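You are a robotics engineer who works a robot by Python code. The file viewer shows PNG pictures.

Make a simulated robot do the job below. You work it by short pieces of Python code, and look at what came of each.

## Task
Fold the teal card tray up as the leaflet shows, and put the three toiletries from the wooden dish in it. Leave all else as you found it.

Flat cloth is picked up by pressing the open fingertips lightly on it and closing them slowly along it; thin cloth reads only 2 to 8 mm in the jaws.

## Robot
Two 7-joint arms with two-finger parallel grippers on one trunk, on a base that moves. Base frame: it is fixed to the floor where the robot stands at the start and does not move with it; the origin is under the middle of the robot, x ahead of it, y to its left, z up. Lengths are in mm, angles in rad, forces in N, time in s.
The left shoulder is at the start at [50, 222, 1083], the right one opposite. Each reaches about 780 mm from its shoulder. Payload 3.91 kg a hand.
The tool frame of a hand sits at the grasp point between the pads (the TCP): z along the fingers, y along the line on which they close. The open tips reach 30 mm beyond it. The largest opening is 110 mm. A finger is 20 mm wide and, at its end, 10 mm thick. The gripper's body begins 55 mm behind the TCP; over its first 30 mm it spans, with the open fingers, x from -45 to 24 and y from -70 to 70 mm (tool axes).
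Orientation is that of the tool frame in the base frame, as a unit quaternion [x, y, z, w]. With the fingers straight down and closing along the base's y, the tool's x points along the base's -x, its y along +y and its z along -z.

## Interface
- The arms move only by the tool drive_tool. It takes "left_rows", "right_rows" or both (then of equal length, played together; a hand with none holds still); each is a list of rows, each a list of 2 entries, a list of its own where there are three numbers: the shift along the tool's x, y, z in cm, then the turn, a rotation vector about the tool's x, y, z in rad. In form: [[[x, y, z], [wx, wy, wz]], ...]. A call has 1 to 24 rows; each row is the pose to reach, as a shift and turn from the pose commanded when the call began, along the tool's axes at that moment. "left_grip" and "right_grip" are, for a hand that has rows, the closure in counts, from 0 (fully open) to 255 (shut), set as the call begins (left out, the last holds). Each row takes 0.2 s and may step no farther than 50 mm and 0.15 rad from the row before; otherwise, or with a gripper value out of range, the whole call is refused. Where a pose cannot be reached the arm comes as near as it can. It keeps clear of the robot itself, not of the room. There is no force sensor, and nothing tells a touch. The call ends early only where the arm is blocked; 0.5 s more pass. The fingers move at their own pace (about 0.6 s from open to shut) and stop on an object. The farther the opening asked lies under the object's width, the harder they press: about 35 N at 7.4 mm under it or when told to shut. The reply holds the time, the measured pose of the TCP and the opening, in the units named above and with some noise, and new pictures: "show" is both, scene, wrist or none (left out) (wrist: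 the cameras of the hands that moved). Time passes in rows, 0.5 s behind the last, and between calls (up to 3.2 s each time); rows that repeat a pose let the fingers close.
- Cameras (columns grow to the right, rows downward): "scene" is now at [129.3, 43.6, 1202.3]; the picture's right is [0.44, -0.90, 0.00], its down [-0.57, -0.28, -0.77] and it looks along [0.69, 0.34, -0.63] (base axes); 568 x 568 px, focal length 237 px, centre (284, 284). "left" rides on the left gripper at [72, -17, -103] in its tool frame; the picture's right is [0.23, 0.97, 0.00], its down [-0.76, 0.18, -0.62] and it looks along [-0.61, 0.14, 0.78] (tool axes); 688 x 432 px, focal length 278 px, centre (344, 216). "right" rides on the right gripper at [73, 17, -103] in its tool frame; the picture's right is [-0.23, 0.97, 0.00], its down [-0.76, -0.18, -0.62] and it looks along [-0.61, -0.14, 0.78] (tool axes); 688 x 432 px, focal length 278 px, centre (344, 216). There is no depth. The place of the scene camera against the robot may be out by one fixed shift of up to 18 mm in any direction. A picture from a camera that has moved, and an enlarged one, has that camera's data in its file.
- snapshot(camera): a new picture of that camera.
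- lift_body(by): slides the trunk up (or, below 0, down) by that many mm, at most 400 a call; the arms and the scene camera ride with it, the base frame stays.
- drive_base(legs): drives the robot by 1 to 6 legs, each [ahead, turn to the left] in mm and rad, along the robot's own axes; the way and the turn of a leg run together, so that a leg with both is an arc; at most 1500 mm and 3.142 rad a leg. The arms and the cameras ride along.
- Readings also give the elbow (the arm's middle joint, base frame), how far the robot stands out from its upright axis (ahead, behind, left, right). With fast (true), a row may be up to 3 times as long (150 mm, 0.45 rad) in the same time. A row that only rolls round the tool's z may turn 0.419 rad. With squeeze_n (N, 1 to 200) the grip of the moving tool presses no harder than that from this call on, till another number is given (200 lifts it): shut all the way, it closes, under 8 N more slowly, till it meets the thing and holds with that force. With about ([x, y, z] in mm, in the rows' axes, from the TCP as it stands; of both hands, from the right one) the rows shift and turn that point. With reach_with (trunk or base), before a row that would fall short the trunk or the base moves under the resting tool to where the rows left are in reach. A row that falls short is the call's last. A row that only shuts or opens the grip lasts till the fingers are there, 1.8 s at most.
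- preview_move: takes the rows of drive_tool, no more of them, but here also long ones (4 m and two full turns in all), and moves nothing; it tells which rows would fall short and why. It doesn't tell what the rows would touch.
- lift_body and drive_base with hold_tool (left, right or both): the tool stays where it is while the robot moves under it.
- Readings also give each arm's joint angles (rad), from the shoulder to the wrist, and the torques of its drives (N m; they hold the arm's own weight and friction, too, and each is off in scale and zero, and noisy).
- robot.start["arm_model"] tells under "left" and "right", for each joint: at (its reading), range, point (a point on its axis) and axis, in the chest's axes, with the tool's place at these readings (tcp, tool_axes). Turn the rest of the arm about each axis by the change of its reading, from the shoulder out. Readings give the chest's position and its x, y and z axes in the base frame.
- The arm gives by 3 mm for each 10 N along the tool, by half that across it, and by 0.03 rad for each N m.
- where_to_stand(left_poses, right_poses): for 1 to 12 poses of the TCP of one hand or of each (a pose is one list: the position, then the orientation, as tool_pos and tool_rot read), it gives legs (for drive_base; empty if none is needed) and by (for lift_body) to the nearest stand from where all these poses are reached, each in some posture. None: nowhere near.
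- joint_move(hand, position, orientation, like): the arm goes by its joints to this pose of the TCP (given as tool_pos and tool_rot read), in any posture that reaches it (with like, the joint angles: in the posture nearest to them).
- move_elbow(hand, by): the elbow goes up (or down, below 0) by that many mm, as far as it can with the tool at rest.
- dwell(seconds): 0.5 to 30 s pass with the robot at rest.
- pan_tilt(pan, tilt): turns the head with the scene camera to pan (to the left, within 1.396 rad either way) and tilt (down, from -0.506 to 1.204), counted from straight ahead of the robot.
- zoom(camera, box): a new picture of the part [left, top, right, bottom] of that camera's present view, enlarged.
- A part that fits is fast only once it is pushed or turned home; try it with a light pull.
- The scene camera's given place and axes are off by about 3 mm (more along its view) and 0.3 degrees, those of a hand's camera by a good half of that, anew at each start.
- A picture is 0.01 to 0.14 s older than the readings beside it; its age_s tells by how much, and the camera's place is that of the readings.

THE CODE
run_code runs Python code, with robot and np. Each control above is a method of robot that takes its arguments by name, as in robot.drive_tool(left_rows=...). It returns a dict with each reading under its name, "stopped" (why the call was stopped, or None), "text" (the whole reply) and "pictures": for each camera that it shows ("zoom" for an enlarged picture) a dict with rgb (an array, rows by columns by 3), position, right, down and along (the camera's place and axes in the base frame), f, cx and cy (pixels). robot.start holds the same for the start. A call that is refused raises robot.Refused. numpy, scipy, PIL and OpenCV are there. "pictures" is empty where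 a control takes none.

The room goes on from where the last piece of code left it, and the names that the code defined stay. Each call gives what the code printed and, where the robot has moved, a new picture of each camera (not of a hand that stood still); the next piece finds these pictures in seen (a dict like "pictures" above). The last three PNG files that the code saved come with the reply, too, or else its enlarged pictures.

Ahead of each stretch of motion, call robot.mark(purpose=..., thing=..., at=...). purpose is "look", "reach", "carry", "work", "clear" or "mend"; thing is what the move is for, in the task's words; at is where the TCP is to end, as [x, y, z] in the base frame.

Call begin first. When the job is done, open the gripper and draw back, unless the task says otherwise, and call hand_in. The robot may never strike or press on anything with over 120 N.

Request:
begin()

```text
The code runs in /workdir/runs/start0.
t: 0.0
left_tool_pos: [427.6, 377.8, 1007.9]
left_tool_rot: [0.0, 1.0, 0.0, 0.0]
left_gripper_width: 110.1
left_joint angles: [-0.56, 2.138, 0.578, 1.66, 2.039, -1.475, 0.379]
left_joint torques: [7.9, 7.04, 4.53, -2.41, 0.02, 0.02, -0.02]
left_elbow: [154.1, 465.3, 1217.4]
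right_tool_pos: [442.3, -10.9, 1001.2]
right_tool_rot: [0.0, 1.0, 0.0, 0.0]
right_gripper_width: 109.7
right_joint angles: [1.649, 0.225, -1.314, 1.485, -1.515, 1.85, -1.864]
right_joint torques: [13.55, 0.36, 5.55, 0.04, 0.08, 0.0, -0.06]
right_elbow: [342.7, -270.7, 1109.1]
trunk travel left (down, up): [-325.0, 157.0]
robot x, y, heading: [1.2, 1.6, 0.0]
stands out: [487.0, 293.0, 538.0, 334.0]
chest position: [-0.2, 0.6, 1082.6]
chest axes: [[1.0, 0.0, 0.0], [0.0, 1.0, 0.0], [0.0, 0.0, 1.0]]
head pan, tilt: [0.454, 0.688]
at 0 s; pictures: scene, right, left
```

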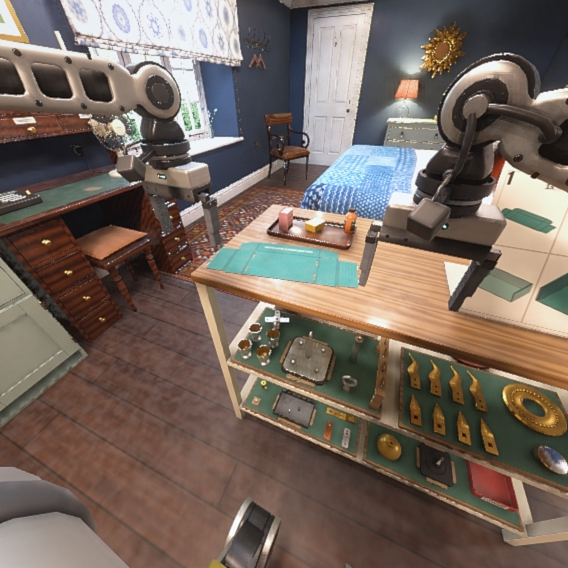

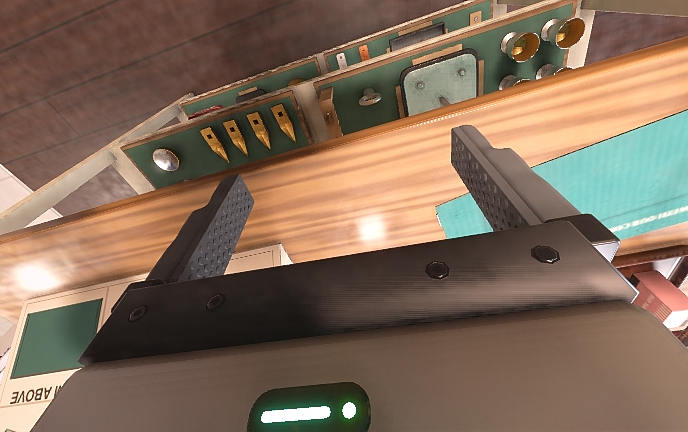

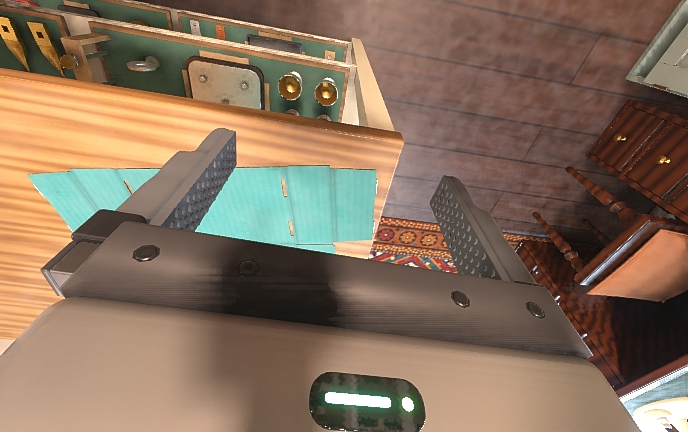

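```python
from PIL import Image
import json
def save(p,name):
    Image.fromarray(p['rgb']).save(name)
print({k:v for k,v in robot.start.items() if k not in('pictures','arm_model','text')})
print(json.dumps(robot.start['arm_model'],default=lambda x: x.tolist()))
for k,p in robot.start['pictures'].items():
    print(k,{a:b for a,b in p.items() if a!='rgb'})
z=robot.zoom(camera='scene',box=[195,190,385,310]); save(z['pictures']['zoom'],'a.png')
print({a:b for a,b in z['pictures']['zoom'].items() if a!='rgb'}, z['pictures']['zoom']['rgb'].shape)
z=robot.zoom(camera='scene',box=[420,160,568,340]); save(z['pictures']['zoom'],'b.png')
```

```text
{'stopped': None, 't': 0.0, 'left_tool_pos': [427.6, 377.8, 1007.9], 'left_tool_rot': [0.0, 1.0, 0.0, 0.0], 'left_gripper_width': 110.1, 'left_joint angles': [-0.56, 2.138, 0.578, 1.66, 2.039, -1.475, 0.379], 'left_joint torques': [7.9, 7.04, 4.53, -2.41, 0.02, 0.02, -0.02], 'left_elbow': [154.1, 465.3, 1217.4], 'right_tool_pos': [442.3, -10.9, 1001.2], 'right_tool_rot': [0.0, 1.0, 0.0, 0.0], 'right_gripper_width': 109.7, 'right_joint angles': [1.649, 0.225, -1.314, 1.485, -1.515, 1.85, -1.864], 'right_joint torques': [13.55, 0.36, 5.55, 0.04, 0.08, 0.0, -0.06], 'right_elbow': [342.7, -270.7, 1109.1], 'trunk travel left (down, up)': [-325.0, 157.0], 'robot x, y, heading': [1.2, 1.6, 0.0], 'stands out': [487.0, 293.0, 538.0, 334.0], 'chest position': [-0.2, 0.6, 1082.6], 'chest axes': [[1.0, 0.0, 0.0], [0.0, 1.0, 0.0], [0.0, 0.0, 1.0]], 'head pan, tilt': [0.454, 0.688]}
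{"left": {"at": [-0.56008, 2.13873, 0.5777, 1.65981, 2.0382, -1.47515, 0.37856], "range": [[-1.15192, 2.96706], [-0.40143, 2.56563], [-2.56563, 2.56563], [0.03491, 2.51327], [-2.86234, 2.86234], [-2.00713, 2.00713], [-3.00197, 3.00197]], "point": [[50.0, 157.8, 0.0], [50.0, 222.2, 0.0], [75.5, 297.5, 40.7], [154.1, 467.3, 134.5], [246.8, 449.7, 134.7], [428.0, 377.7, 116.0], [428.0, 377.7, 61.0]], "axis": [[0.0, -1.0, 0.0], [0.8472, 0.0, -0.5313], [-0.2858, -0.843, -0.4557], [0.0874, 0.4506, -0.8885], [-0.9252, 0.3674, 0.0953], [-0.3692, -0.9294, -0.0006], [-0.0004, -0.0005, 1.0]], "slides": [false, false, false, false, false, false, false], "tcp": [428.0, 377.8, -74.0], "tool_axes": [[-1.0, -0.0004, -0.0004], [-0.0004, 1.0, 0.0005], [0.0004, 0.0005, -1.0]]}, "right": {"at": [1.64934, 0.2255, -1.31406, 1.4851, -1.51582, 1.84987, -1.86436], "range": [[-1.15192, 2.96706], [-0.40143, 2.56563], [-2.56563, 2.56563], [0.03491, 2.51327], [-2.86234, 2.86234], [-2.00713, 2.00713], [-3.00197, 3.00197]], "point": [[50.0, -157.8, 0.0], [50.0, -222.2, 0.0], [136.8, -242.2, 6.8], [343.1, -269.9, 28.2], [387.7, -191.2, 54.6], [442.2, -11.0, 108.6], [442.2, -11.0, 53.6]], "axis": [[0.0, -1.0, 0.0], [0.0784, 0.0, -0.9969], [0.9717, -0.2237, 0.0764], [-0.1325, -0.2474, 0.9598], [0.2782, 0.9201, 0.2756], [-0.9572, 0.2895, -0.0002], [0.0002, 0.0, -1.0]], "slides": [false, false, false, false, false, false, false], "tcp": [442.3, -11.0, -81.4], "tool_axes": [[-1.0, 0.0002, -0.0002], [0.0002, 1.0, 0.0], [0.0002, 0.0, -1.0]]}}
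scene {'position': array([ 129.3,   43.6, 1202.3]), 'right': array([ 0.439 , -0.8985,  0.    ]), 'down': array([-0.5698, -0.2784, -0.7732]), 'along': array([ 0.6947,  0.3394, -0.6342]), 'f': 237.4, 'cx': 284.0, 'cy': 284.0, 'age_s': 0.038}
right {'position': array([ 368.5,    5.8, 1103.5]), 'right': array([2.272e-01, 9.739e-01, 4.000e-04]), 'down': array([ 0.7617, -0.1779,  0.623 ]), 'along': array([ 0.6067, -0.1412, -0.7823]), 'f': 278.2, 'cx': 344.0, 'cy': 216.0, 'age_s': 0.031}
left {'position': array([ 356.8,  360.8, 1112.5]), 'right': array([-2.276e-01,  9.738e-01,  4.000e-04]), 'down': array([0.7616, 0.1778, 0.6232]), 'along': array([ 0.6067,  0.1421, -0.7822]), 'f': 278.2, 'cx': 344.0, 'cy': 216.0, 'age_s': 0.034}
{'position': array([ 129.3,   43.6, 1202.3]), 'right': array([ 0.439 , -0.8985,  0.    ]), 'down': array([-0.5698, -0.2784, -0.7732]), 'along': array([ 0.6947,  0.3394, -0.6342]), 'f': 709.6, 'cx': 266.1, 'cy': 385.6, 'age_s': 0.038} (568, 568, 3)
at 0 s; pictures: a.png, b.png
```

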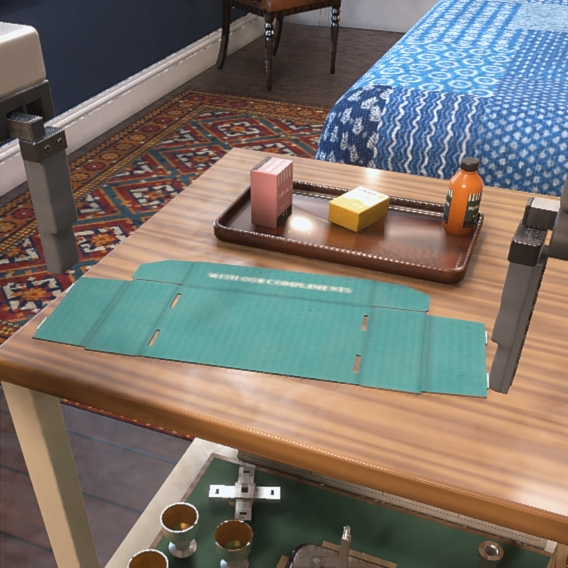

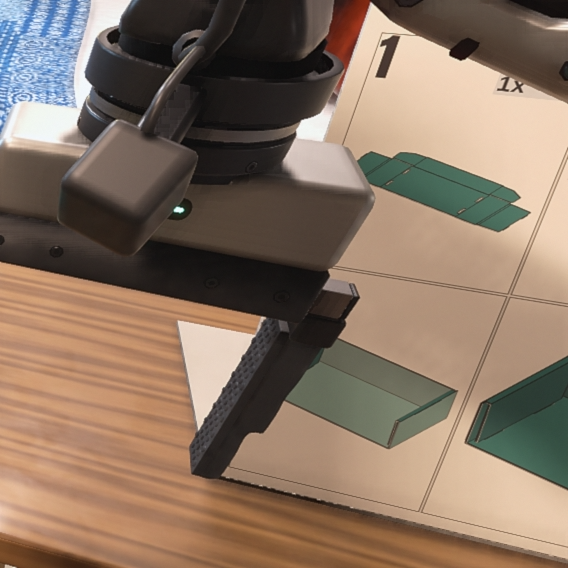

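```python
robot.mark(purpose='look',thing='leaflet',at=[442,-11,1001])
r=robot.pan_tilt(pan=-0.4,tilt=0.5)
print(r['text'])
save(r['pictures']['scene'],'a.png')
```

```text
t: 1.6
left_tool_pos: [427.6, 377.8, 1007.9]
left_tool_rot: [0.0, 1.0, 0.0, 0.0]
left_gripper_width: 110.1
left_joint angles: [-0.56, 2.138, 0.578, 1.66, 2.039, -1.475, 0.379]
left_joint torques: [7.92, 6.97, 4.48, -2.31, 0.02, 0.04, -0.03]
left_elbow: [154.1, 465.3, 1217.4]
right_tool_pos: [442.3, -10.9, 1001.2]
right_tool_rot: [0.0, 1.0, 0.0, 0.0]
right_gripper_width: 109.7
right_joint angles: [1.649, 0.225, -1.314, 1.485, -1.515, 1.85, -1.864]
right_joint torques: [13.64, 0.55, 5.4, -0.71, 0.07, -0.05, -0.11]
right_elbow: [342.7, -270.7, 1109.1]
trunk travel left (down, up): [-325.0, 157.0]
robot x, y, heading: [1.2, 1.6, 0.0]
stands out: [487.0, 293.0, 538.0, 334.0]
chest position: [-0.2, 0.6, 1082.6]
chest axes: [[1.0, 0.0, 0.0], [0.0, 1.0, 0.0], [0.0, 0.0, 1.0]]
head pan, tilt: [-0.4, 0.501]
at 2 s; pictures: scene, a.png
```

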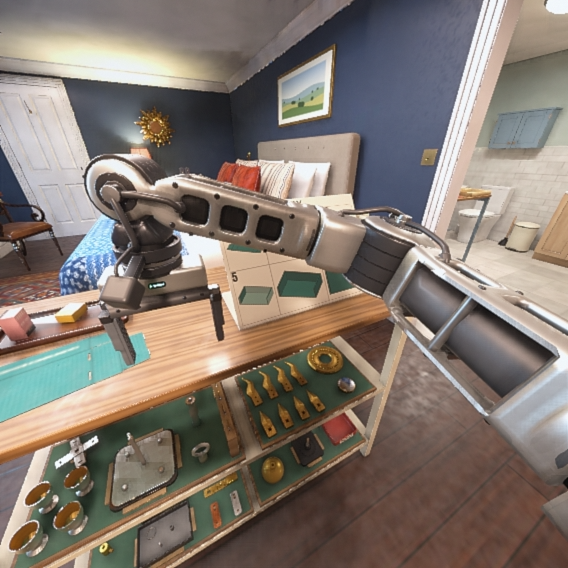

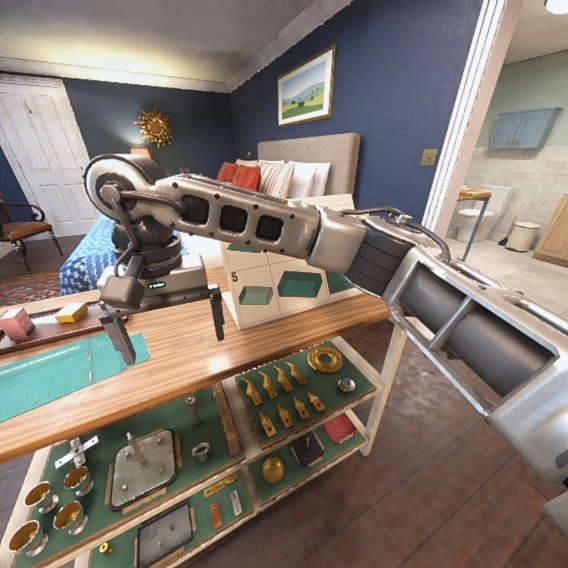

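```python
robot.mark(purpose='look',thing='leaflet',at=[442,-11,1001])
r=robot.move_elbow(hand='right',by=170)
print(r['text'])
s=robot.snapshot(camera='scene'); save(s['pictures']['scene'],'a.png')
z=robot.zoom(camera='scene',box=[200,170,400,340]); save(z['pictures']['zoom'],'b.png')
```

```text
t: 3.2
left_tool_pos: [427.4, 378.0, 1008.2]
left_tool_rot: [0.0, 1.0, 0.0, 0.0]
left_gripper_width: 110.1
left_joint angles: [-0.56, 2.14, 0.578, 1.66, 2.039, -1.475, 0.379]
left_joint torques: [7.36, 6.96, 4.32, -1.99, -0.06, 0.14, 0.0]
left_elbow: [154.1, 465.3, 1217.4]
right_tool_pos: [442.5, -10.0, 1002.3]
right_tool_rot: [0.0, 1.0, 0.0, 0.001]
right_gripper_width: 109.7
right_joint angles: [2.323, 0.082, -2.236, 1.485, -0.707, 1.215, -2.169]
right_joint torques: [11.2, 2.68, 3.66, -4.18, 0.07, 0.07, -0.11]
right_elbow: [277.2, -228.7, 1281.0]
trunk travel left (down, up): [-325.0, 157.0]
robot x, y, heading: [1.2, 1.6, 0.0]
stands out: [489.0, 293.0, 538.0, 297.0]
chest position: [-0.5, 0.9, 1082.7]
chest axes: [[1.0, 0.0, 0.0003], [0.0, 1.0, -0.0003], [-0.0003, 0.0003, 1.0]]
head pan, tilt: [-0.4, 0.501]
at 3 s; pictures: scene, a.png, b.png
```

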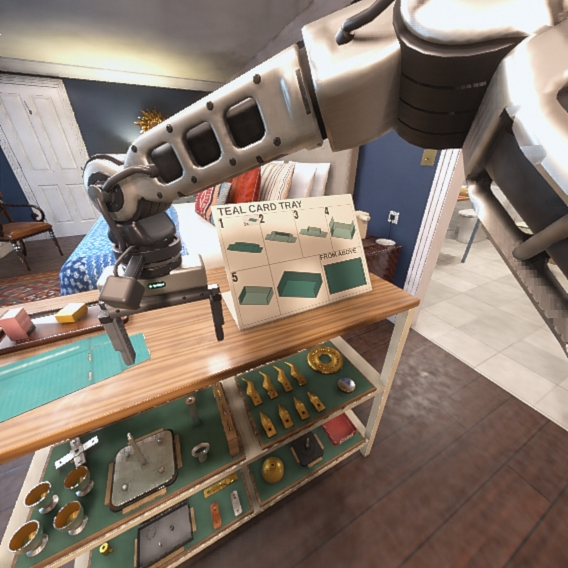

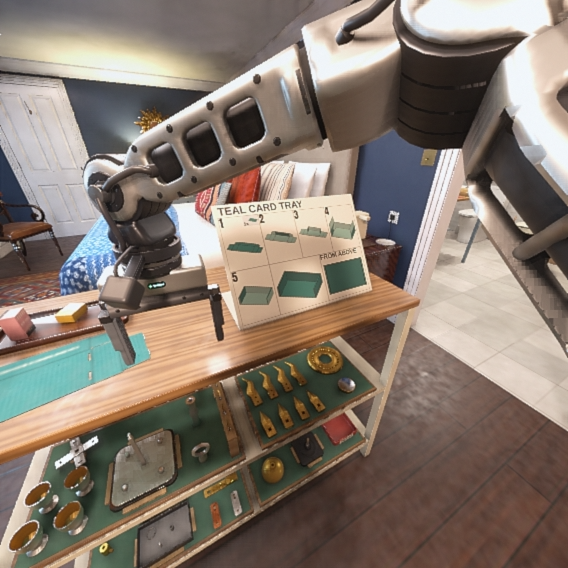

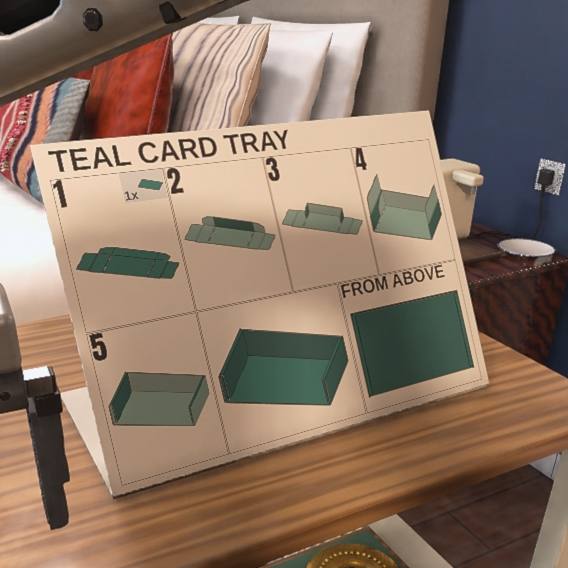

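```python
def zm(cam,box,name=None,scale=1):
    z=robot.zoom(camera=cam,box=[int(b) for b in box]); p=z['pictures']['zoom']
    if name:
        im=Image.fromarray(p['rgb'])
        if scale!=1: im=im.resize((int(im.width*scale),int(im.height*scale)),Image.LANCZOS)
        im.save(name)
    return p
ims=[zm('scene',b)['rgb'] for b in ([222,225,266,269],[260,215,304,259],[293,210,337,254],[322,205,366,249])]
Image.fromarray(np.vstack([np.hstack(ims[:2]),np.hstack(ims[2:])])).save('a.png')
ims=[zm('scene',b)['rgb'] for b in ([232,272,278,318],[273,258,325,310],[320,248,372,300])]
Image.fromarray(np.hstack(ims)).save('b.png')
```

```text
at 3 s; pictures: a.png, b.png
```

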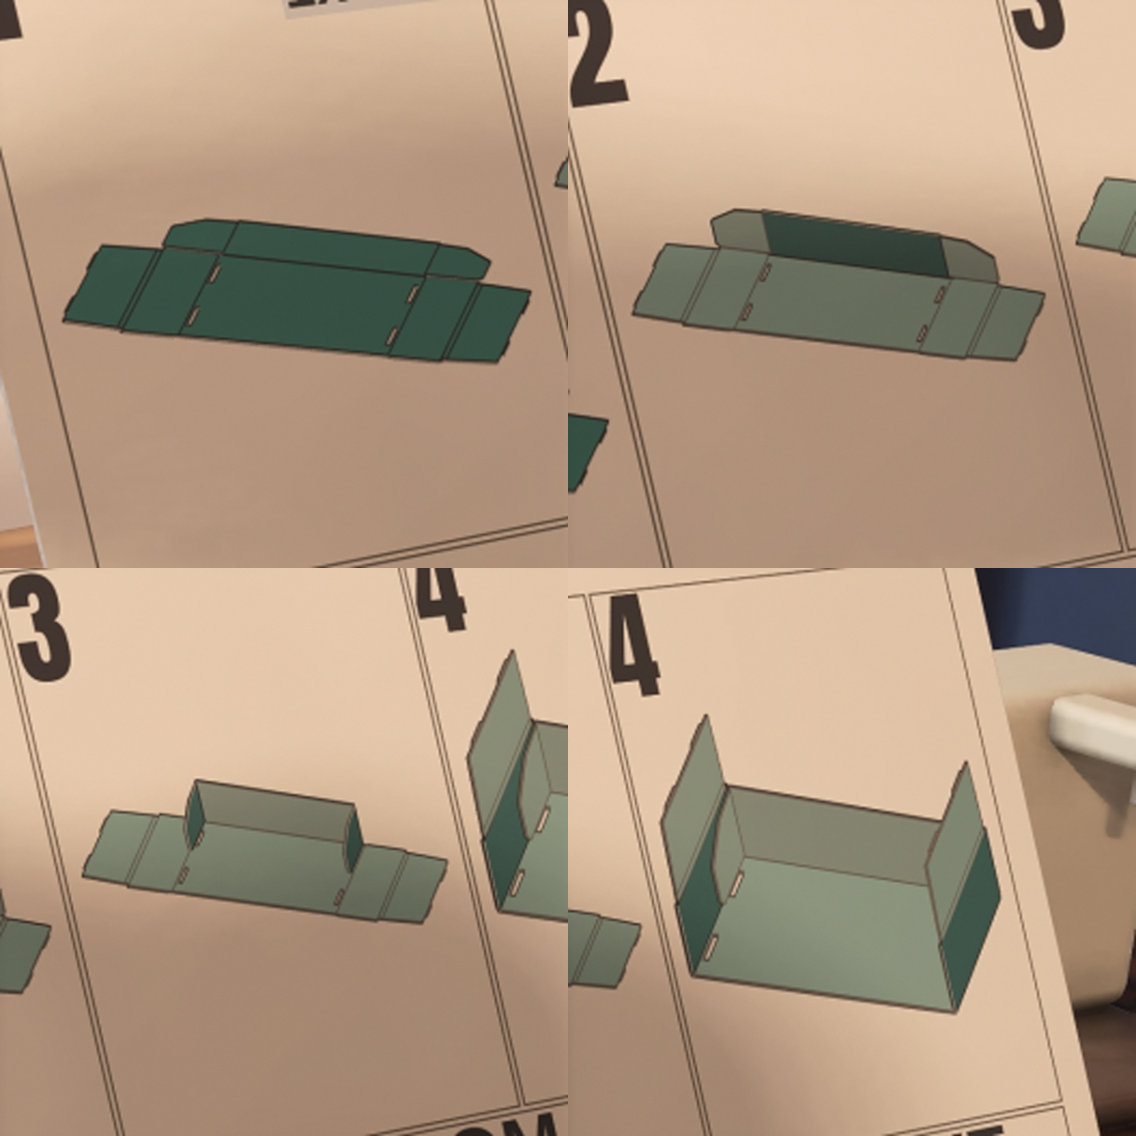

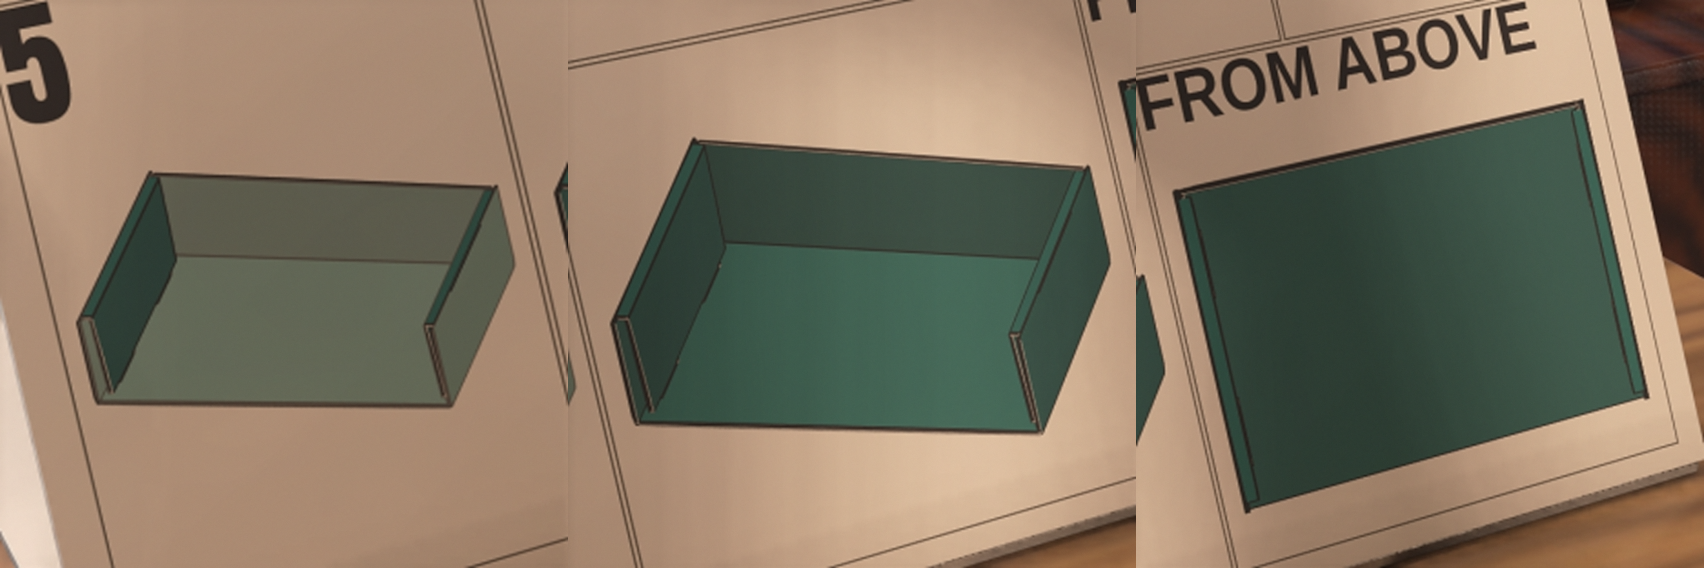

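```python
robot.mark(purpose='look',thing='teal card tray',at=[442,-11,1001])
r=robot.pan_tilt(pan=0.45,tilt=0.72)
P={}
P['s1']=zm('scene',[195,185,375,365],'a.png',2)
P['l1']=robot.snapshot(camera='left')['pictures']['left']
P['r1']=robot.snapshot(camera='right')['pictures']['right']
P['lz']=zm('left',[230,110,430,270],'b.png',1.5)
P['rz']=zm('right',[420,90,688,300],'c.png',1.5)
for k in P: print(k,P[k]['rgb'].shape,{a:b for a,b in P[k].items() if a!='rgb'})
```

```text
s1 (568, 568, 3) {'position': array([ 127.9,   42.4, 1199. ]), 'right': array([ 0.4339, -0.901 ,  0.    ]), 'down': array([-0.5953, -0.2867, -0.7506]), 'along': array([ 0.6763,  0.3257, -0.6608]), 'f': 749.0, 'cx': 280.8, 'cy': 312.4, 'age_s': 0.028}
l1 (432, 688, 3) {'position': array([ 356.8,  360.8, 1112.5]), 'right': array([-2.276e-01,  9.738e-01,  3.000e-04]), 'down': array([0.7616, 0.1779, 0.6231]), 'along': array([ 0.6067,  0.1421, -0.7822]), 'f': 278.2, 'cx': 344.0, 'cy': 216.0, 'age_s': 0.025}
r1 (432, 688, 3) {'position': array([ 367.7,    6.1, 1102.6]), 'right': array([ 2.265e-01,  9.740e-01, -4.000e-04]), 'down': array([ 0.7622, -0.177 ,  0.6226]), 'along': array([ 0.6064, -0.1413, -0.7825]), 'f': 278.2, 'cx': 344.0, 'cy': 216.0, 'age_s': 0.022}
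lz (432, 688, 3) {'position': array([ 356.8,  360.8, 1112.5]), 'right': array([-2.276e-01,  9.738e-01,  3.000e-04]), 'down': array([0.7616, 0.1779, 0.6231]), 'along': array([ 0.6067,  0.1421, -0.7822]), 'f': 751.2, 'cx': 381.8, 'cy': 286.2, 'age_s': 0.025}
rz (432, 688, 3) {'position': array([ 367.7,    6.1, 1102.6]), 'right': array([ 2.265e-01,  9.740e-01, -4.000e-04]), 'down': array([ 0.7622, -0.177 ,  0.6226]), 'along': array([ 0.6064, -0.1413, -0.7825]), 'f': 572.3, 'cx': -19.7, 'cy': 259.2, 'age_s': 0.022}
at 5 s; pictures: scene, a.png, b.png, c.png
```

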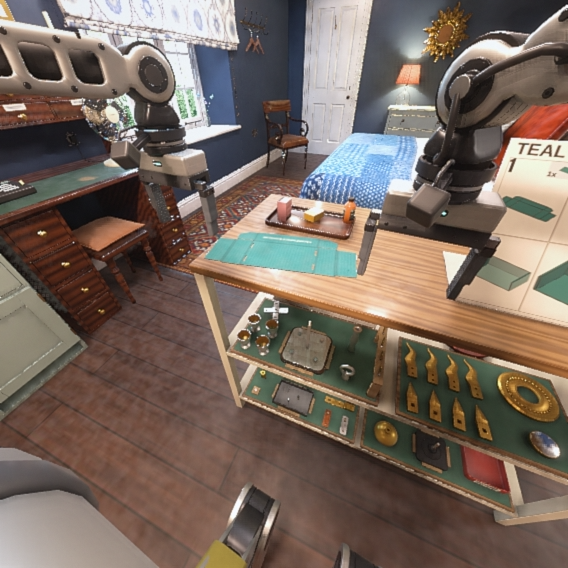

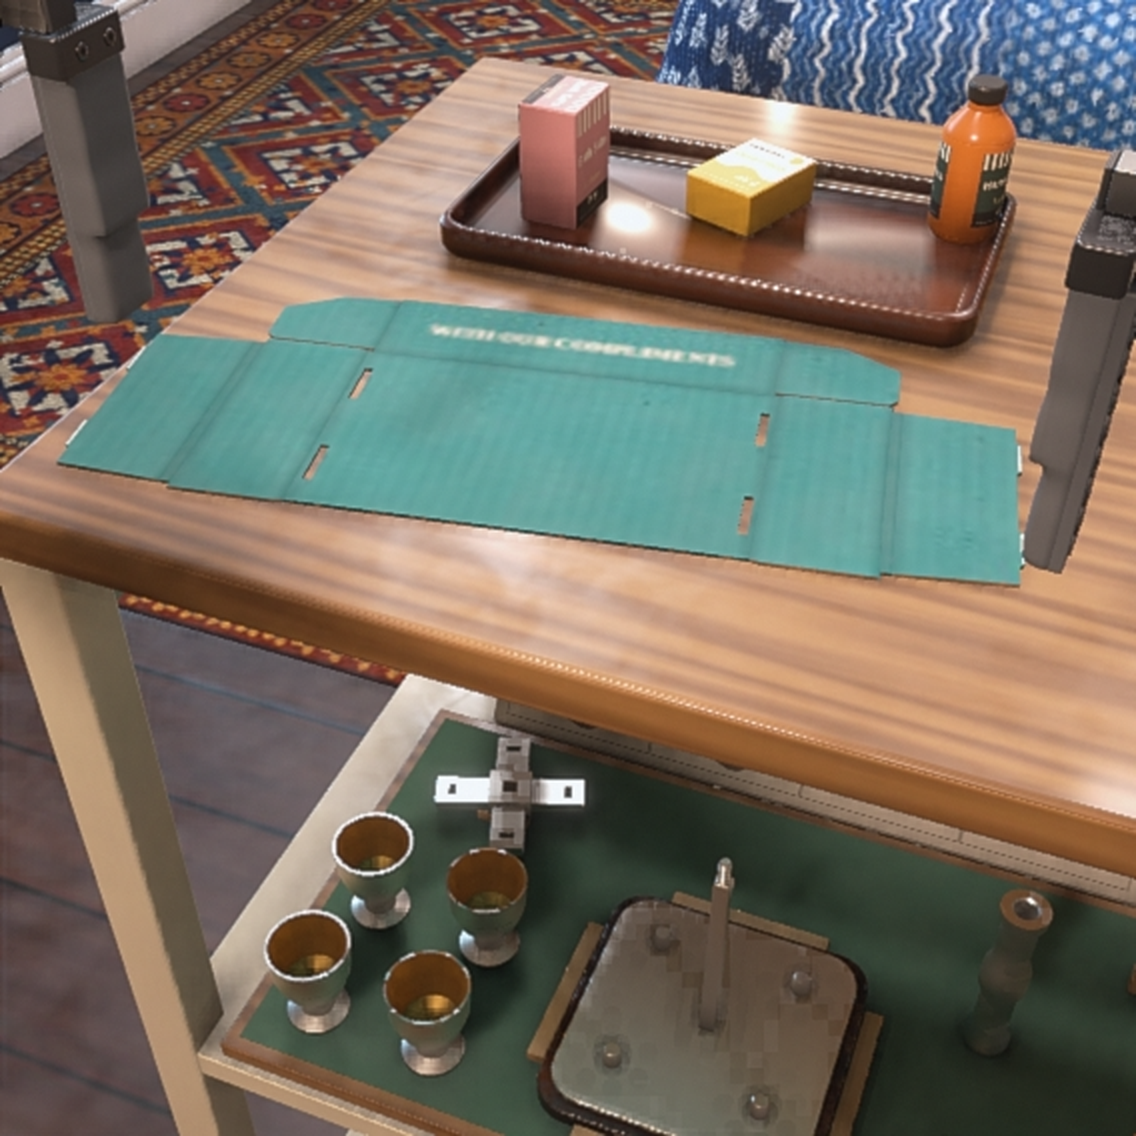

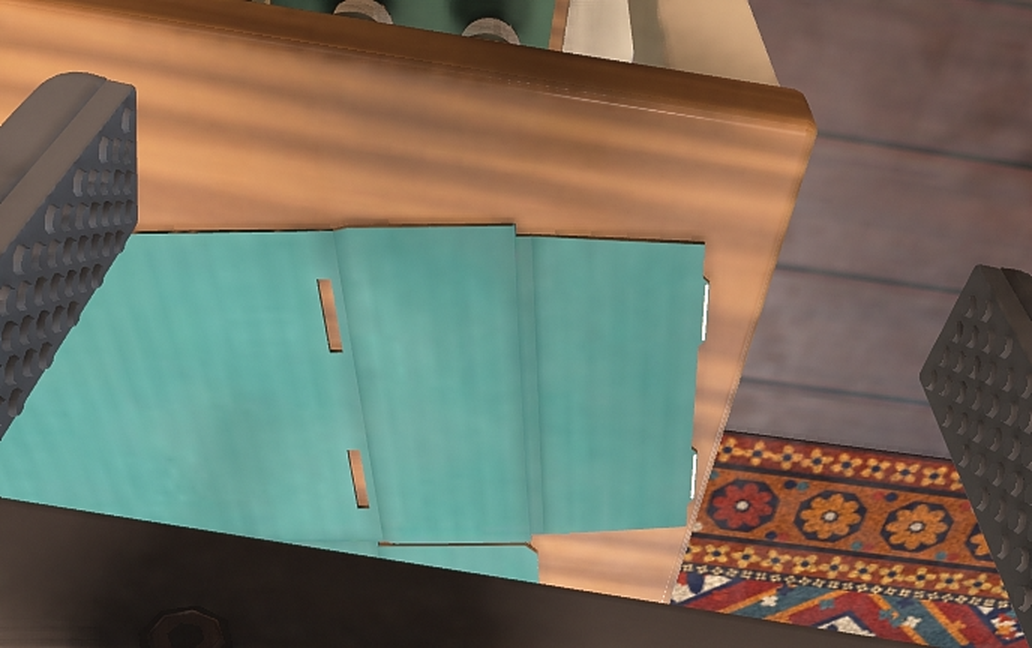

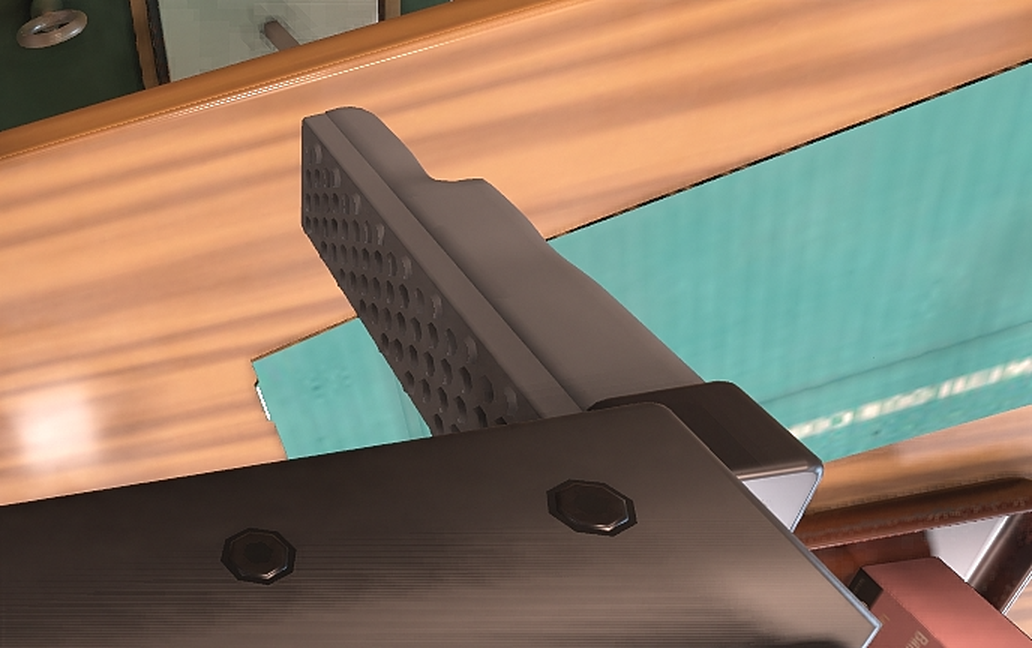

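```python
def ray(p,u,v):
    d=p['along']+p['right']*(u-p['cx'])/p['f']+p['down']*(v-p['cy'])/p['f']
    return np.array(p['position'],float),d/np.linalg.norm(d)
def tri(*obs):
    A=np.zeros((3,3));b=np.zeros(3);R=[]
    for p,u,v in obs:
        o,d=ray(p,u,v);M=np.eye(3)-np.outer(d,d);A+=M;b+=M@o;R.append((o,M))
    x=np.linalg.solve(A,b)
    return x.round(1),[round(float(np.linalg.norm(M@(x-o))),1) for o,M in R]
def onz(p,u,v,z):
    o,d=ray(p,u,v);return (o+d*(z-o[2])/d[2]).round(1)
def proj(p,X):
    d=np.array(X,float)-p['position'];w=d@p['along']
    return np.array([p['cx']+p['f']*(d@p['right'])/w,p['cy']+p['f']*(d@p['down'])/w])
s,l,rr=P['s1'],P['lz'],P['rz']
print('L flap near corner',tri((s,57/2,463/2),(l,705/1.5,242/1.5)))
print('L wall near corner',tri((s,167/2,487/2),(l,515/1.5,225/1.5)))
print('slot near',tri((s,315/2,462/2),(l,330/1.5,316/1.5)))
print('slot far',tri((s,361/2,383/2),(l,358/1.5,479/1.5)))
print('R flap near corner',tri((s,1019/2,584/2),(rr,251/1.5,360/1.5)))
print('R flap near corner',tri((s,1019/2,584/2),(rr,251/1.5,360/1.5),(P['l1'],28,175)))
print('R flap near corner',tri((rr,251/1.5,360/1.5),(P['l1'],28,175)))
P['lz2']=zm('left',[10,140,170,240],'a.png',1.5)
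P['sL']=zm('scene',[200,222,260,282],'b.png',2)
P['sR']=zm('scene',[305,230,365,290],'c.png',2)
```

```text
L flap near corner (array([481. , 427.4, 860.3]), [5.1, 5.1])
L wall near corner (array([487.1, 379.7, 860.1]), [5.0, 5.0])
slot near (array([523.9, 337.2, 861.6]), [4.3, 4.3])
slot far (array([578.3, 350.2, 862.9]), [3.6, 3.6])
R flap near corner (array([581.8,  70.1, 843.5]), [5.2, 5.2])
R flap near corner (array([576.8,  68.7, 851.1]), [5.4, 5.8, 3.9])
R flap near corner (array([579.3,  64.5, 848.7]), [3.6, 3.6])
at 5 s; pictures: a.png, b.png, c.png
```

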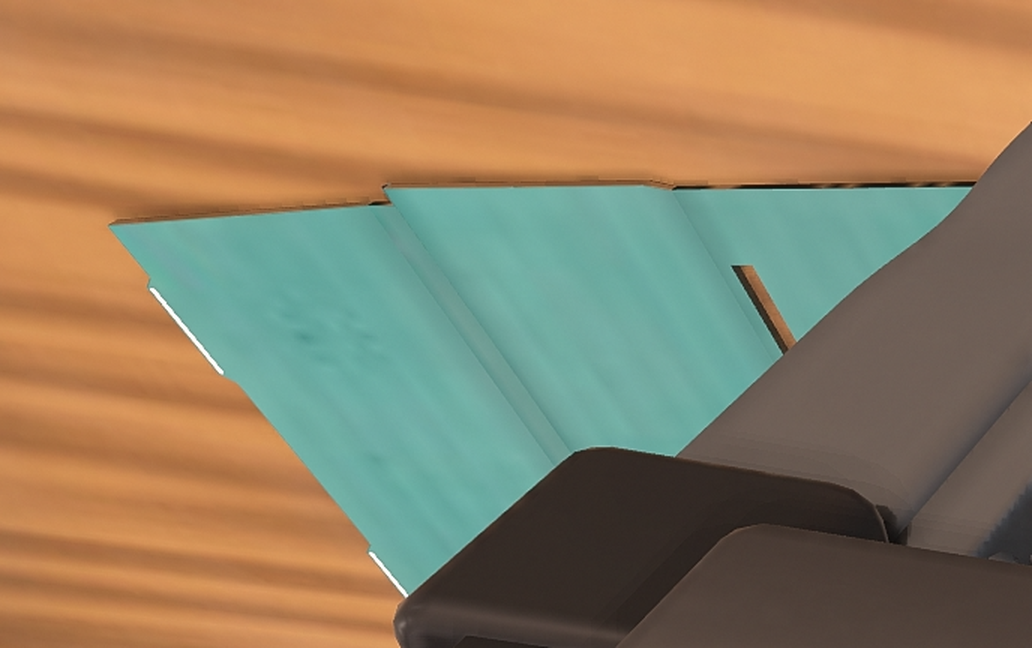

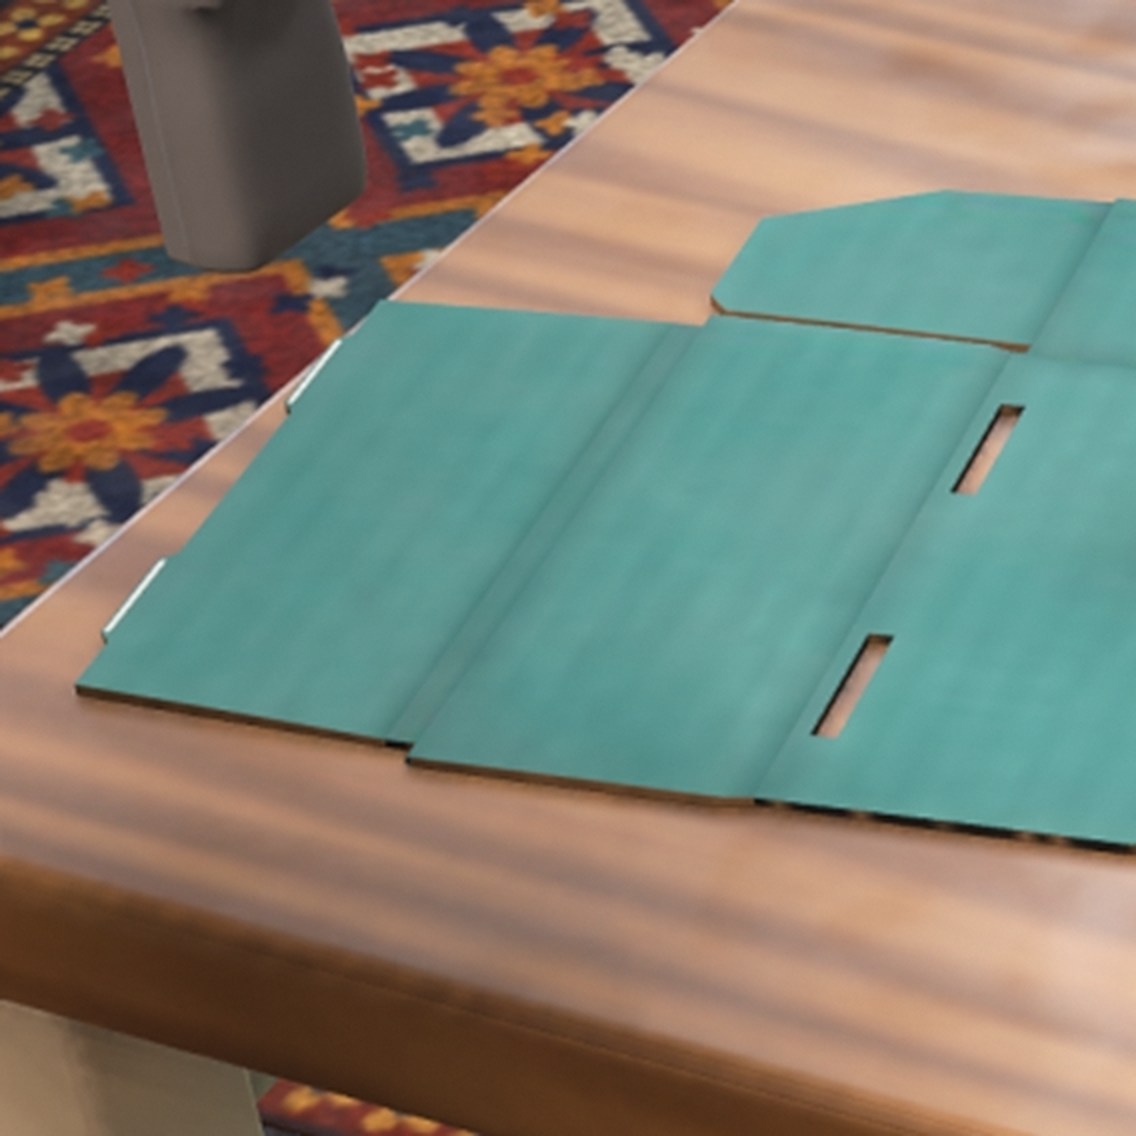

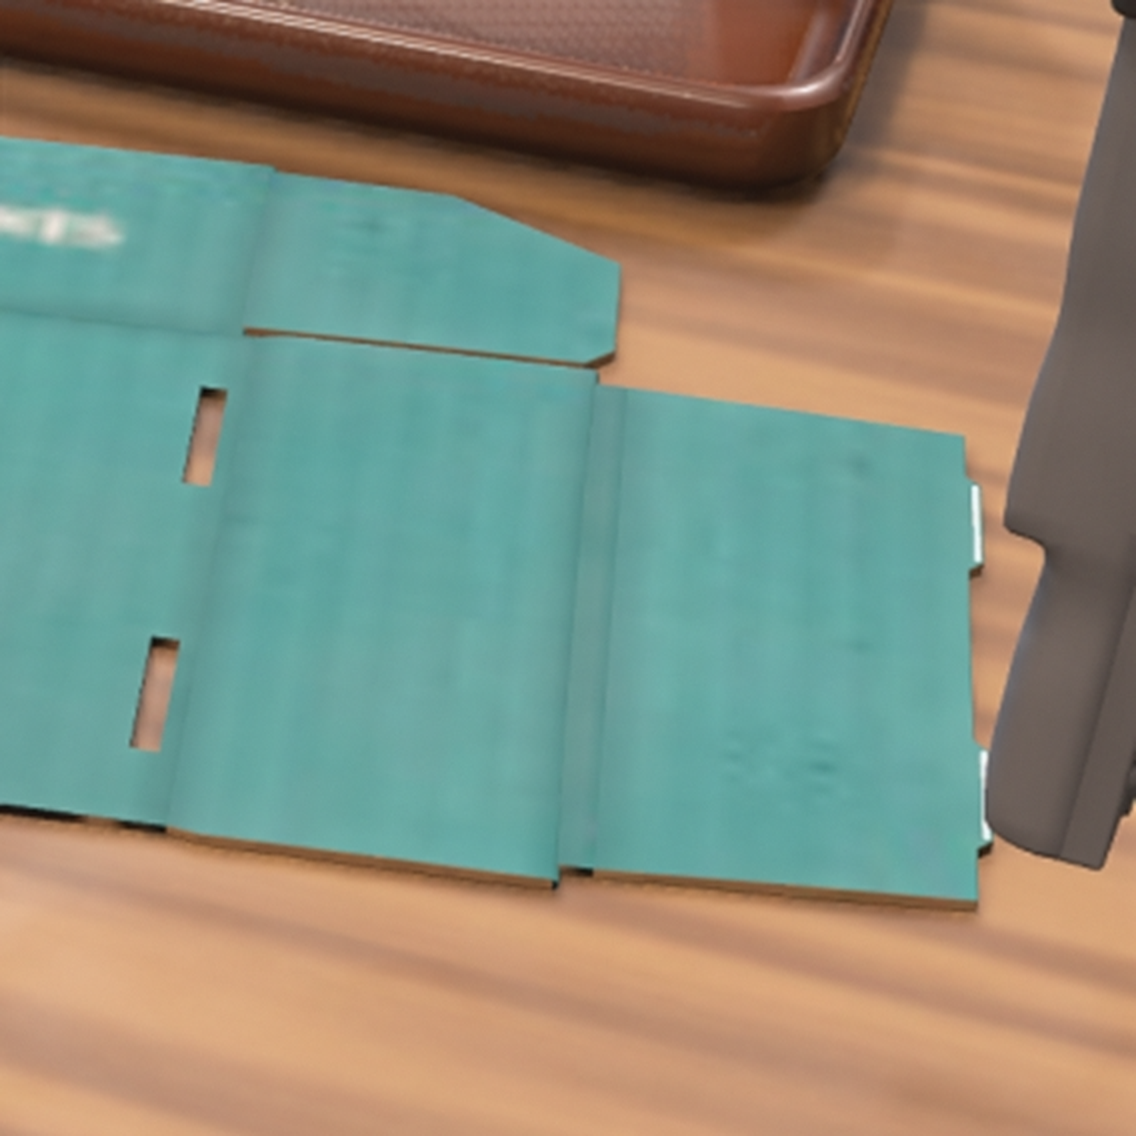

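```python
from scipy.optimize import least_squares
from scipy.spatial.transform import Rotation as Rot
obs={
'Lflap_n':[('lz',705,242,1.5),('sL',76,686,2)],
'Lwall_n':[('lz',515,225,1.5),('sL',407,759,2)],
'Lslot_n':[('lz',329.5,315.5,1.5),('sL',852,685,2)],
'Lslot_f':[('lz',358.5,478.5,1.5),('sL',988,449,2)],
'Lflap_f':[('lz',687,527,1.5),('sL',381,299,2)],
'Lwall_f':[('lz',531,543,1.5),('sL',712,315,2)],
'Lbase_n':[('lz',333,231,1.5),('sL',755,799,2)],
'Rflap_n':[('lz2',109,225,1.5),('sR',977,900,2),('rz',251,360,1.5)],
'Rwall_n':[('lz2',386,187,1.5),('sR',557,879,2)],
'Rslot_nn':[('lz2',741,266,1.5),('sR',146,748,2)],
'Rbase_n':[('lz2',676,189,1.5),('sR',166,826,2)],
}
def adj(p,dt,dr):
    R=Rot.from_rotvec(dr).as_matrix();q=dict(p)
    q['position']=p['position']+dt
    for k in('right','down','along'): q[k]=R@p[k]
    return q
names=list(obs)
def res(x):
    c={'s':(x[0:3],x[3:6]),'l':(x[6:9],x[9:12]),'r':(x[12:15],x[15:18])}
    out=[x[0:3]/12,x[3:6]/0.004,x[6:9]/1.2,x[9:12]/0.0025,x[12:15]/1.2,x[15:18]/0.0025]
    for i,n in enumerate(names):
        X=x[18+3*i:21+3*i]
        for k,u,v,sc in obs[n]:
            q=adj(P[k],*c[k[0]])
            out.append((proj(q,X)-np.array([u,v])/sc)/q['f']/0.001)
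    Z=x[18:].reshape(-1,3)[:,2]
    out.append((Z-Z.mean())/1.0)
    return np.concatenate(out)
x0=np.concatenate([np.zeros(18)]+[onz(P[obs[n][0][0]],obs[n][0][1]/1.5,obs[n][0][2]/1.5,850) for n in names])
so=least_squares(res,x0);x=so.x
print(so.cost,x[:18].round(3))
for i,n in enumerate(names): print(n,x[18+3*i:21+3*i].round(1))
cov=np.linalg.inv(so.jac.T@so.jac);print(np.sqrt(np.diag(cov))[[0,1,2,18,19,20]])
P['fL']=zm('scene',[135,170,235,270],'a.png',1.5)
P['fR']=zm('scene',[350,200,510,310],'b.png',1.5)
```

```text
6.50919599901737 [ 5.159e+00 -8.930e+00 -4.057e+00  1.000e-03  0.000e+00 -2.000e-03
 -1.638e+00  1.000e-02 -1.280e+00  1.000e-03  3.000e-03 -2.000e-03
  1.587e+00  7.900e-02  1.320e+00  0.000e+00 -3.000e-03 -0.000e+00]
Lflap_n [488.5 427.8 849.3]
Lwall_n [494.8 378.3 849.1]
Lslot_n [533.1 334.2 849.6]
Lslot_f [590.6 348.5 849.5]
Lflap_f [587.7 452.6 849.3]
Lwall_f [605.8 405.7 849.1]
Lbase_n [507.1 332.5 849.1]
Rflap_n [578.2  64.3 849.4]
Rwall_n [560.6 111.2 849. ]
Rslot_nn [563.1 164.6 849.5]
Rbase_n [550.2 157.4 848.9]
[2.40131135 2.37943164 2.33204015 1.57509261 1.7936708  2.25228556]
at 5 s; pictures: a.png, b.png
```

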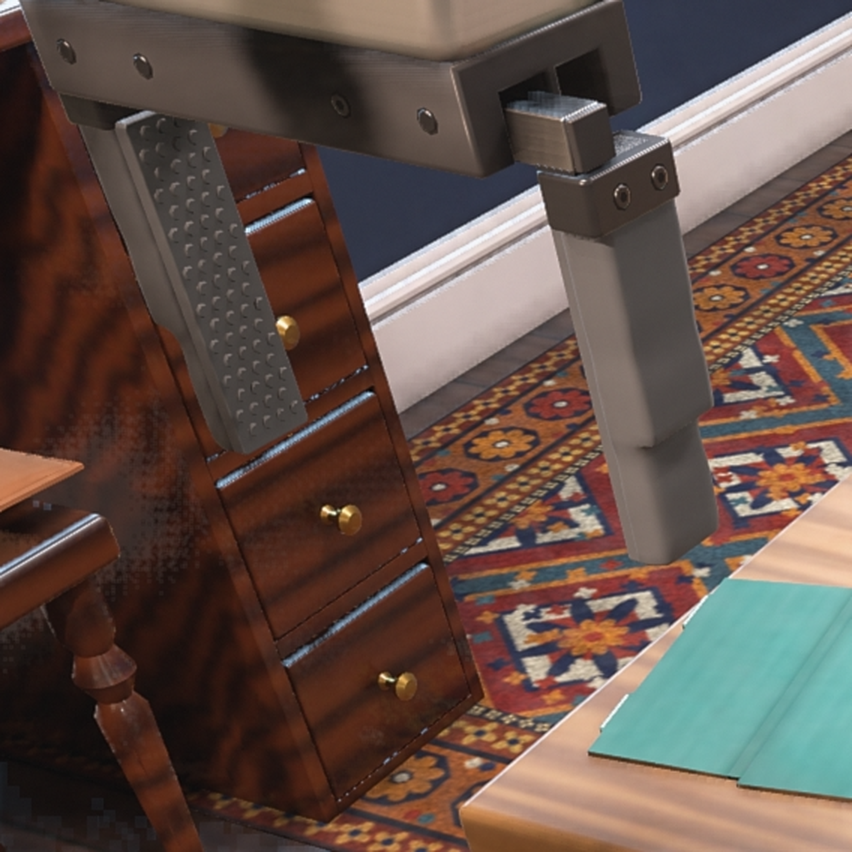

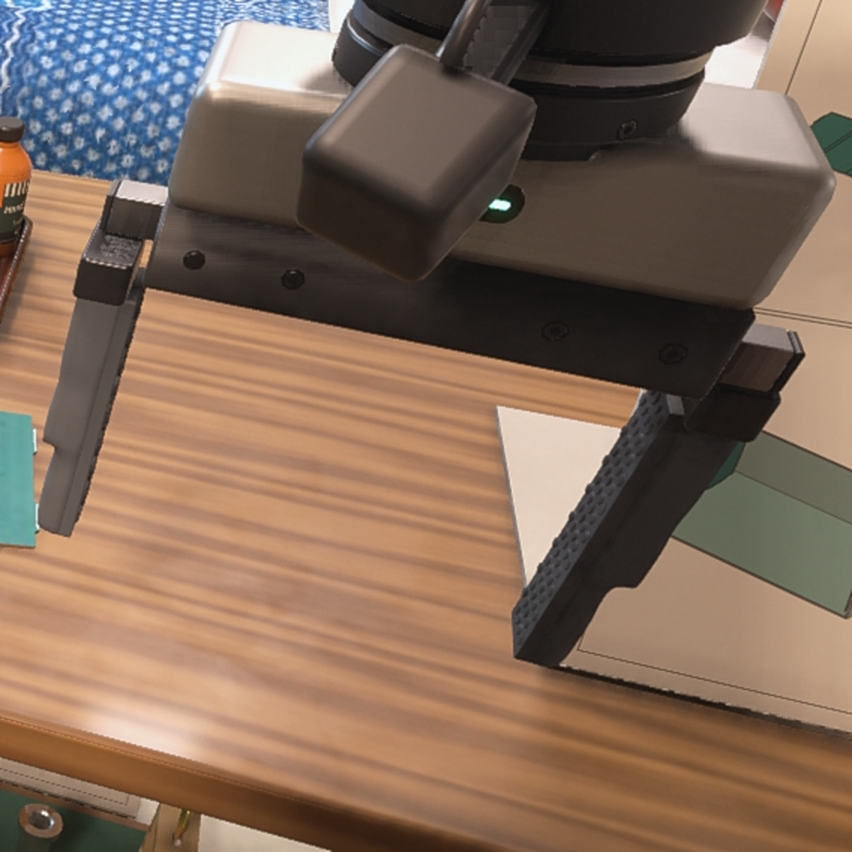

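```python
import cv2
st=r
def T_of(st,h):
    return np.array(st[h+'_tool_pos'],float),Rot.from_quat(st[h+'_tool_rot']).as_matrix()
pl,Rl=T_of(st,'left');pr,Rr=T_of(st,'right');print(pl,pr)
known=[('fL',245,455,1.5,pl+Rl@[10,55,30]),('fL',307,420,1.5,pl+Rl@[-10,55,30]),
('fR',514,657,1.5,pr+Rr@[10,-55,30]),('fR',513,614,1.5,pr+Rr@[-10,-55,30]),('fR',72,536,1.5,pr+Rr@[10,55,30]),
('lz',975,265,1.5,pl+Rl@[10,55,30]),('lz',920,378,1.5,pl+Rl@[-10,55,30]),('lz',137,85,1.5,pl+Rl@[10,-55,30]),('lz',137,232,1.5,pl+Rl@[-10,-55,30]),
('rz',302,117,1.5,pr+Rr@[10,55,30]),('rz',302,232,1.5,pr+Rr@[-10,55,30])]
def cams(x): return {'s':(x[0:3],x[3:6]),'f':(x[0:3],x[3:6]),'l':(x[6:9],x[9:12]),'r':(x[12:15],x[15:18])}
for k,u,v,sc,X in known: print(k,(proj(adj(P[k],*cams(x)[k[0]]),X)*sc).round(0),u,v, (proj(P[k],X)*sc).round(0))
def res2(x):
    o=[res(x)]
    for k,u,v,sc,X in known:
        q=adj(P[k],*cams(x)[k[0]]);d=np.linalg.norm(X-q['position'])
        o.append((proj(q,X)-np.array([u,v])/sc)/q['f']*d/1.0)
    return np.concatenate(o)
so=least_squares(res2,x0);x=so.x
print(so.cost,x[:18].round(3))
for i,n in enumerate(names): print(n,x[18+3*i:21+3*i].round(1))
for k,u,v,sc,X in known: print(k,(proj(adj(P[k],*cams(x)[k[0]]),X)*sc).round(0),u,v)
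```

```text
[ 427.6  377.8 1007.9] [ 442.6  -10.5 1001.8]
fL [242. 449.] 245 455 [295. 461.]
fL [307. 413.] 307 420 [359. 425.]
fR [519. 649.] 514 657 [552. 659.]
fR [517. 601.] 513 614 [548. 611.]
fR [ 77. 530.] 72 536 [110. 540.]
lz [985. 264.] 975 265 [988. 246.]
lz [924. 380.] 920 378 [927. 364.]
lz [150.  85.] 137 85 [153.  64.]
lz [150. 229.] 137 232 [153. 209.]
rz [295. 129.] 302 117 [299. 145.]
rz [295. 238.] 302 232 [298. 253.]
13.894051907086135 [ 6.758e+00 -9.307e+00 -3.030e-01 -1.000e-03  5.000e-03  0.000e+00
 -1.802e+00  1.093e+00 -1.247e+00 -1.000e-03  1.000e-03 -0.000e+00
  2.605e+00 -6.430e-01  1.507e+00  1.000e-03 -4.000e-03  0.000e+00]
Lflap_n [488.8 428.7 849.3]
Lwall_n [495.3 379.2 849.1]
Lslot_n [533.8 335.1 849.6]
Lslot_f [591.5 349.4 849.3]
Lflap_f [588.3 453.8 849.1]
Lwall_f [606.7 406.8 848.9]
Lbase_n [507.8 333.4 849.1]
Rflap_n [580.   64.  849.2]
Rwall_n [562.  111.3 848.9]
Rslot_nn [564.5 165.  849.5]
Rbase_n [551.5 157.7 848.9]
fL [244. 455.] 245 455
fL [309. 419.] 307 420
fR [514. 657.] 514 657
fR [512. 609.] 513 614
fR [ 74. 537.] 72 536
lz [978. 262.] 975 265
lz [917. 379.] 920 378
lz [142.  82.] 137 85
lz [143. 225.] 137 232
rz [299. 121.] 302 117
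rz [298. 231.] 302 232
at 5 s; pictures: none, as the robot has not moved
```

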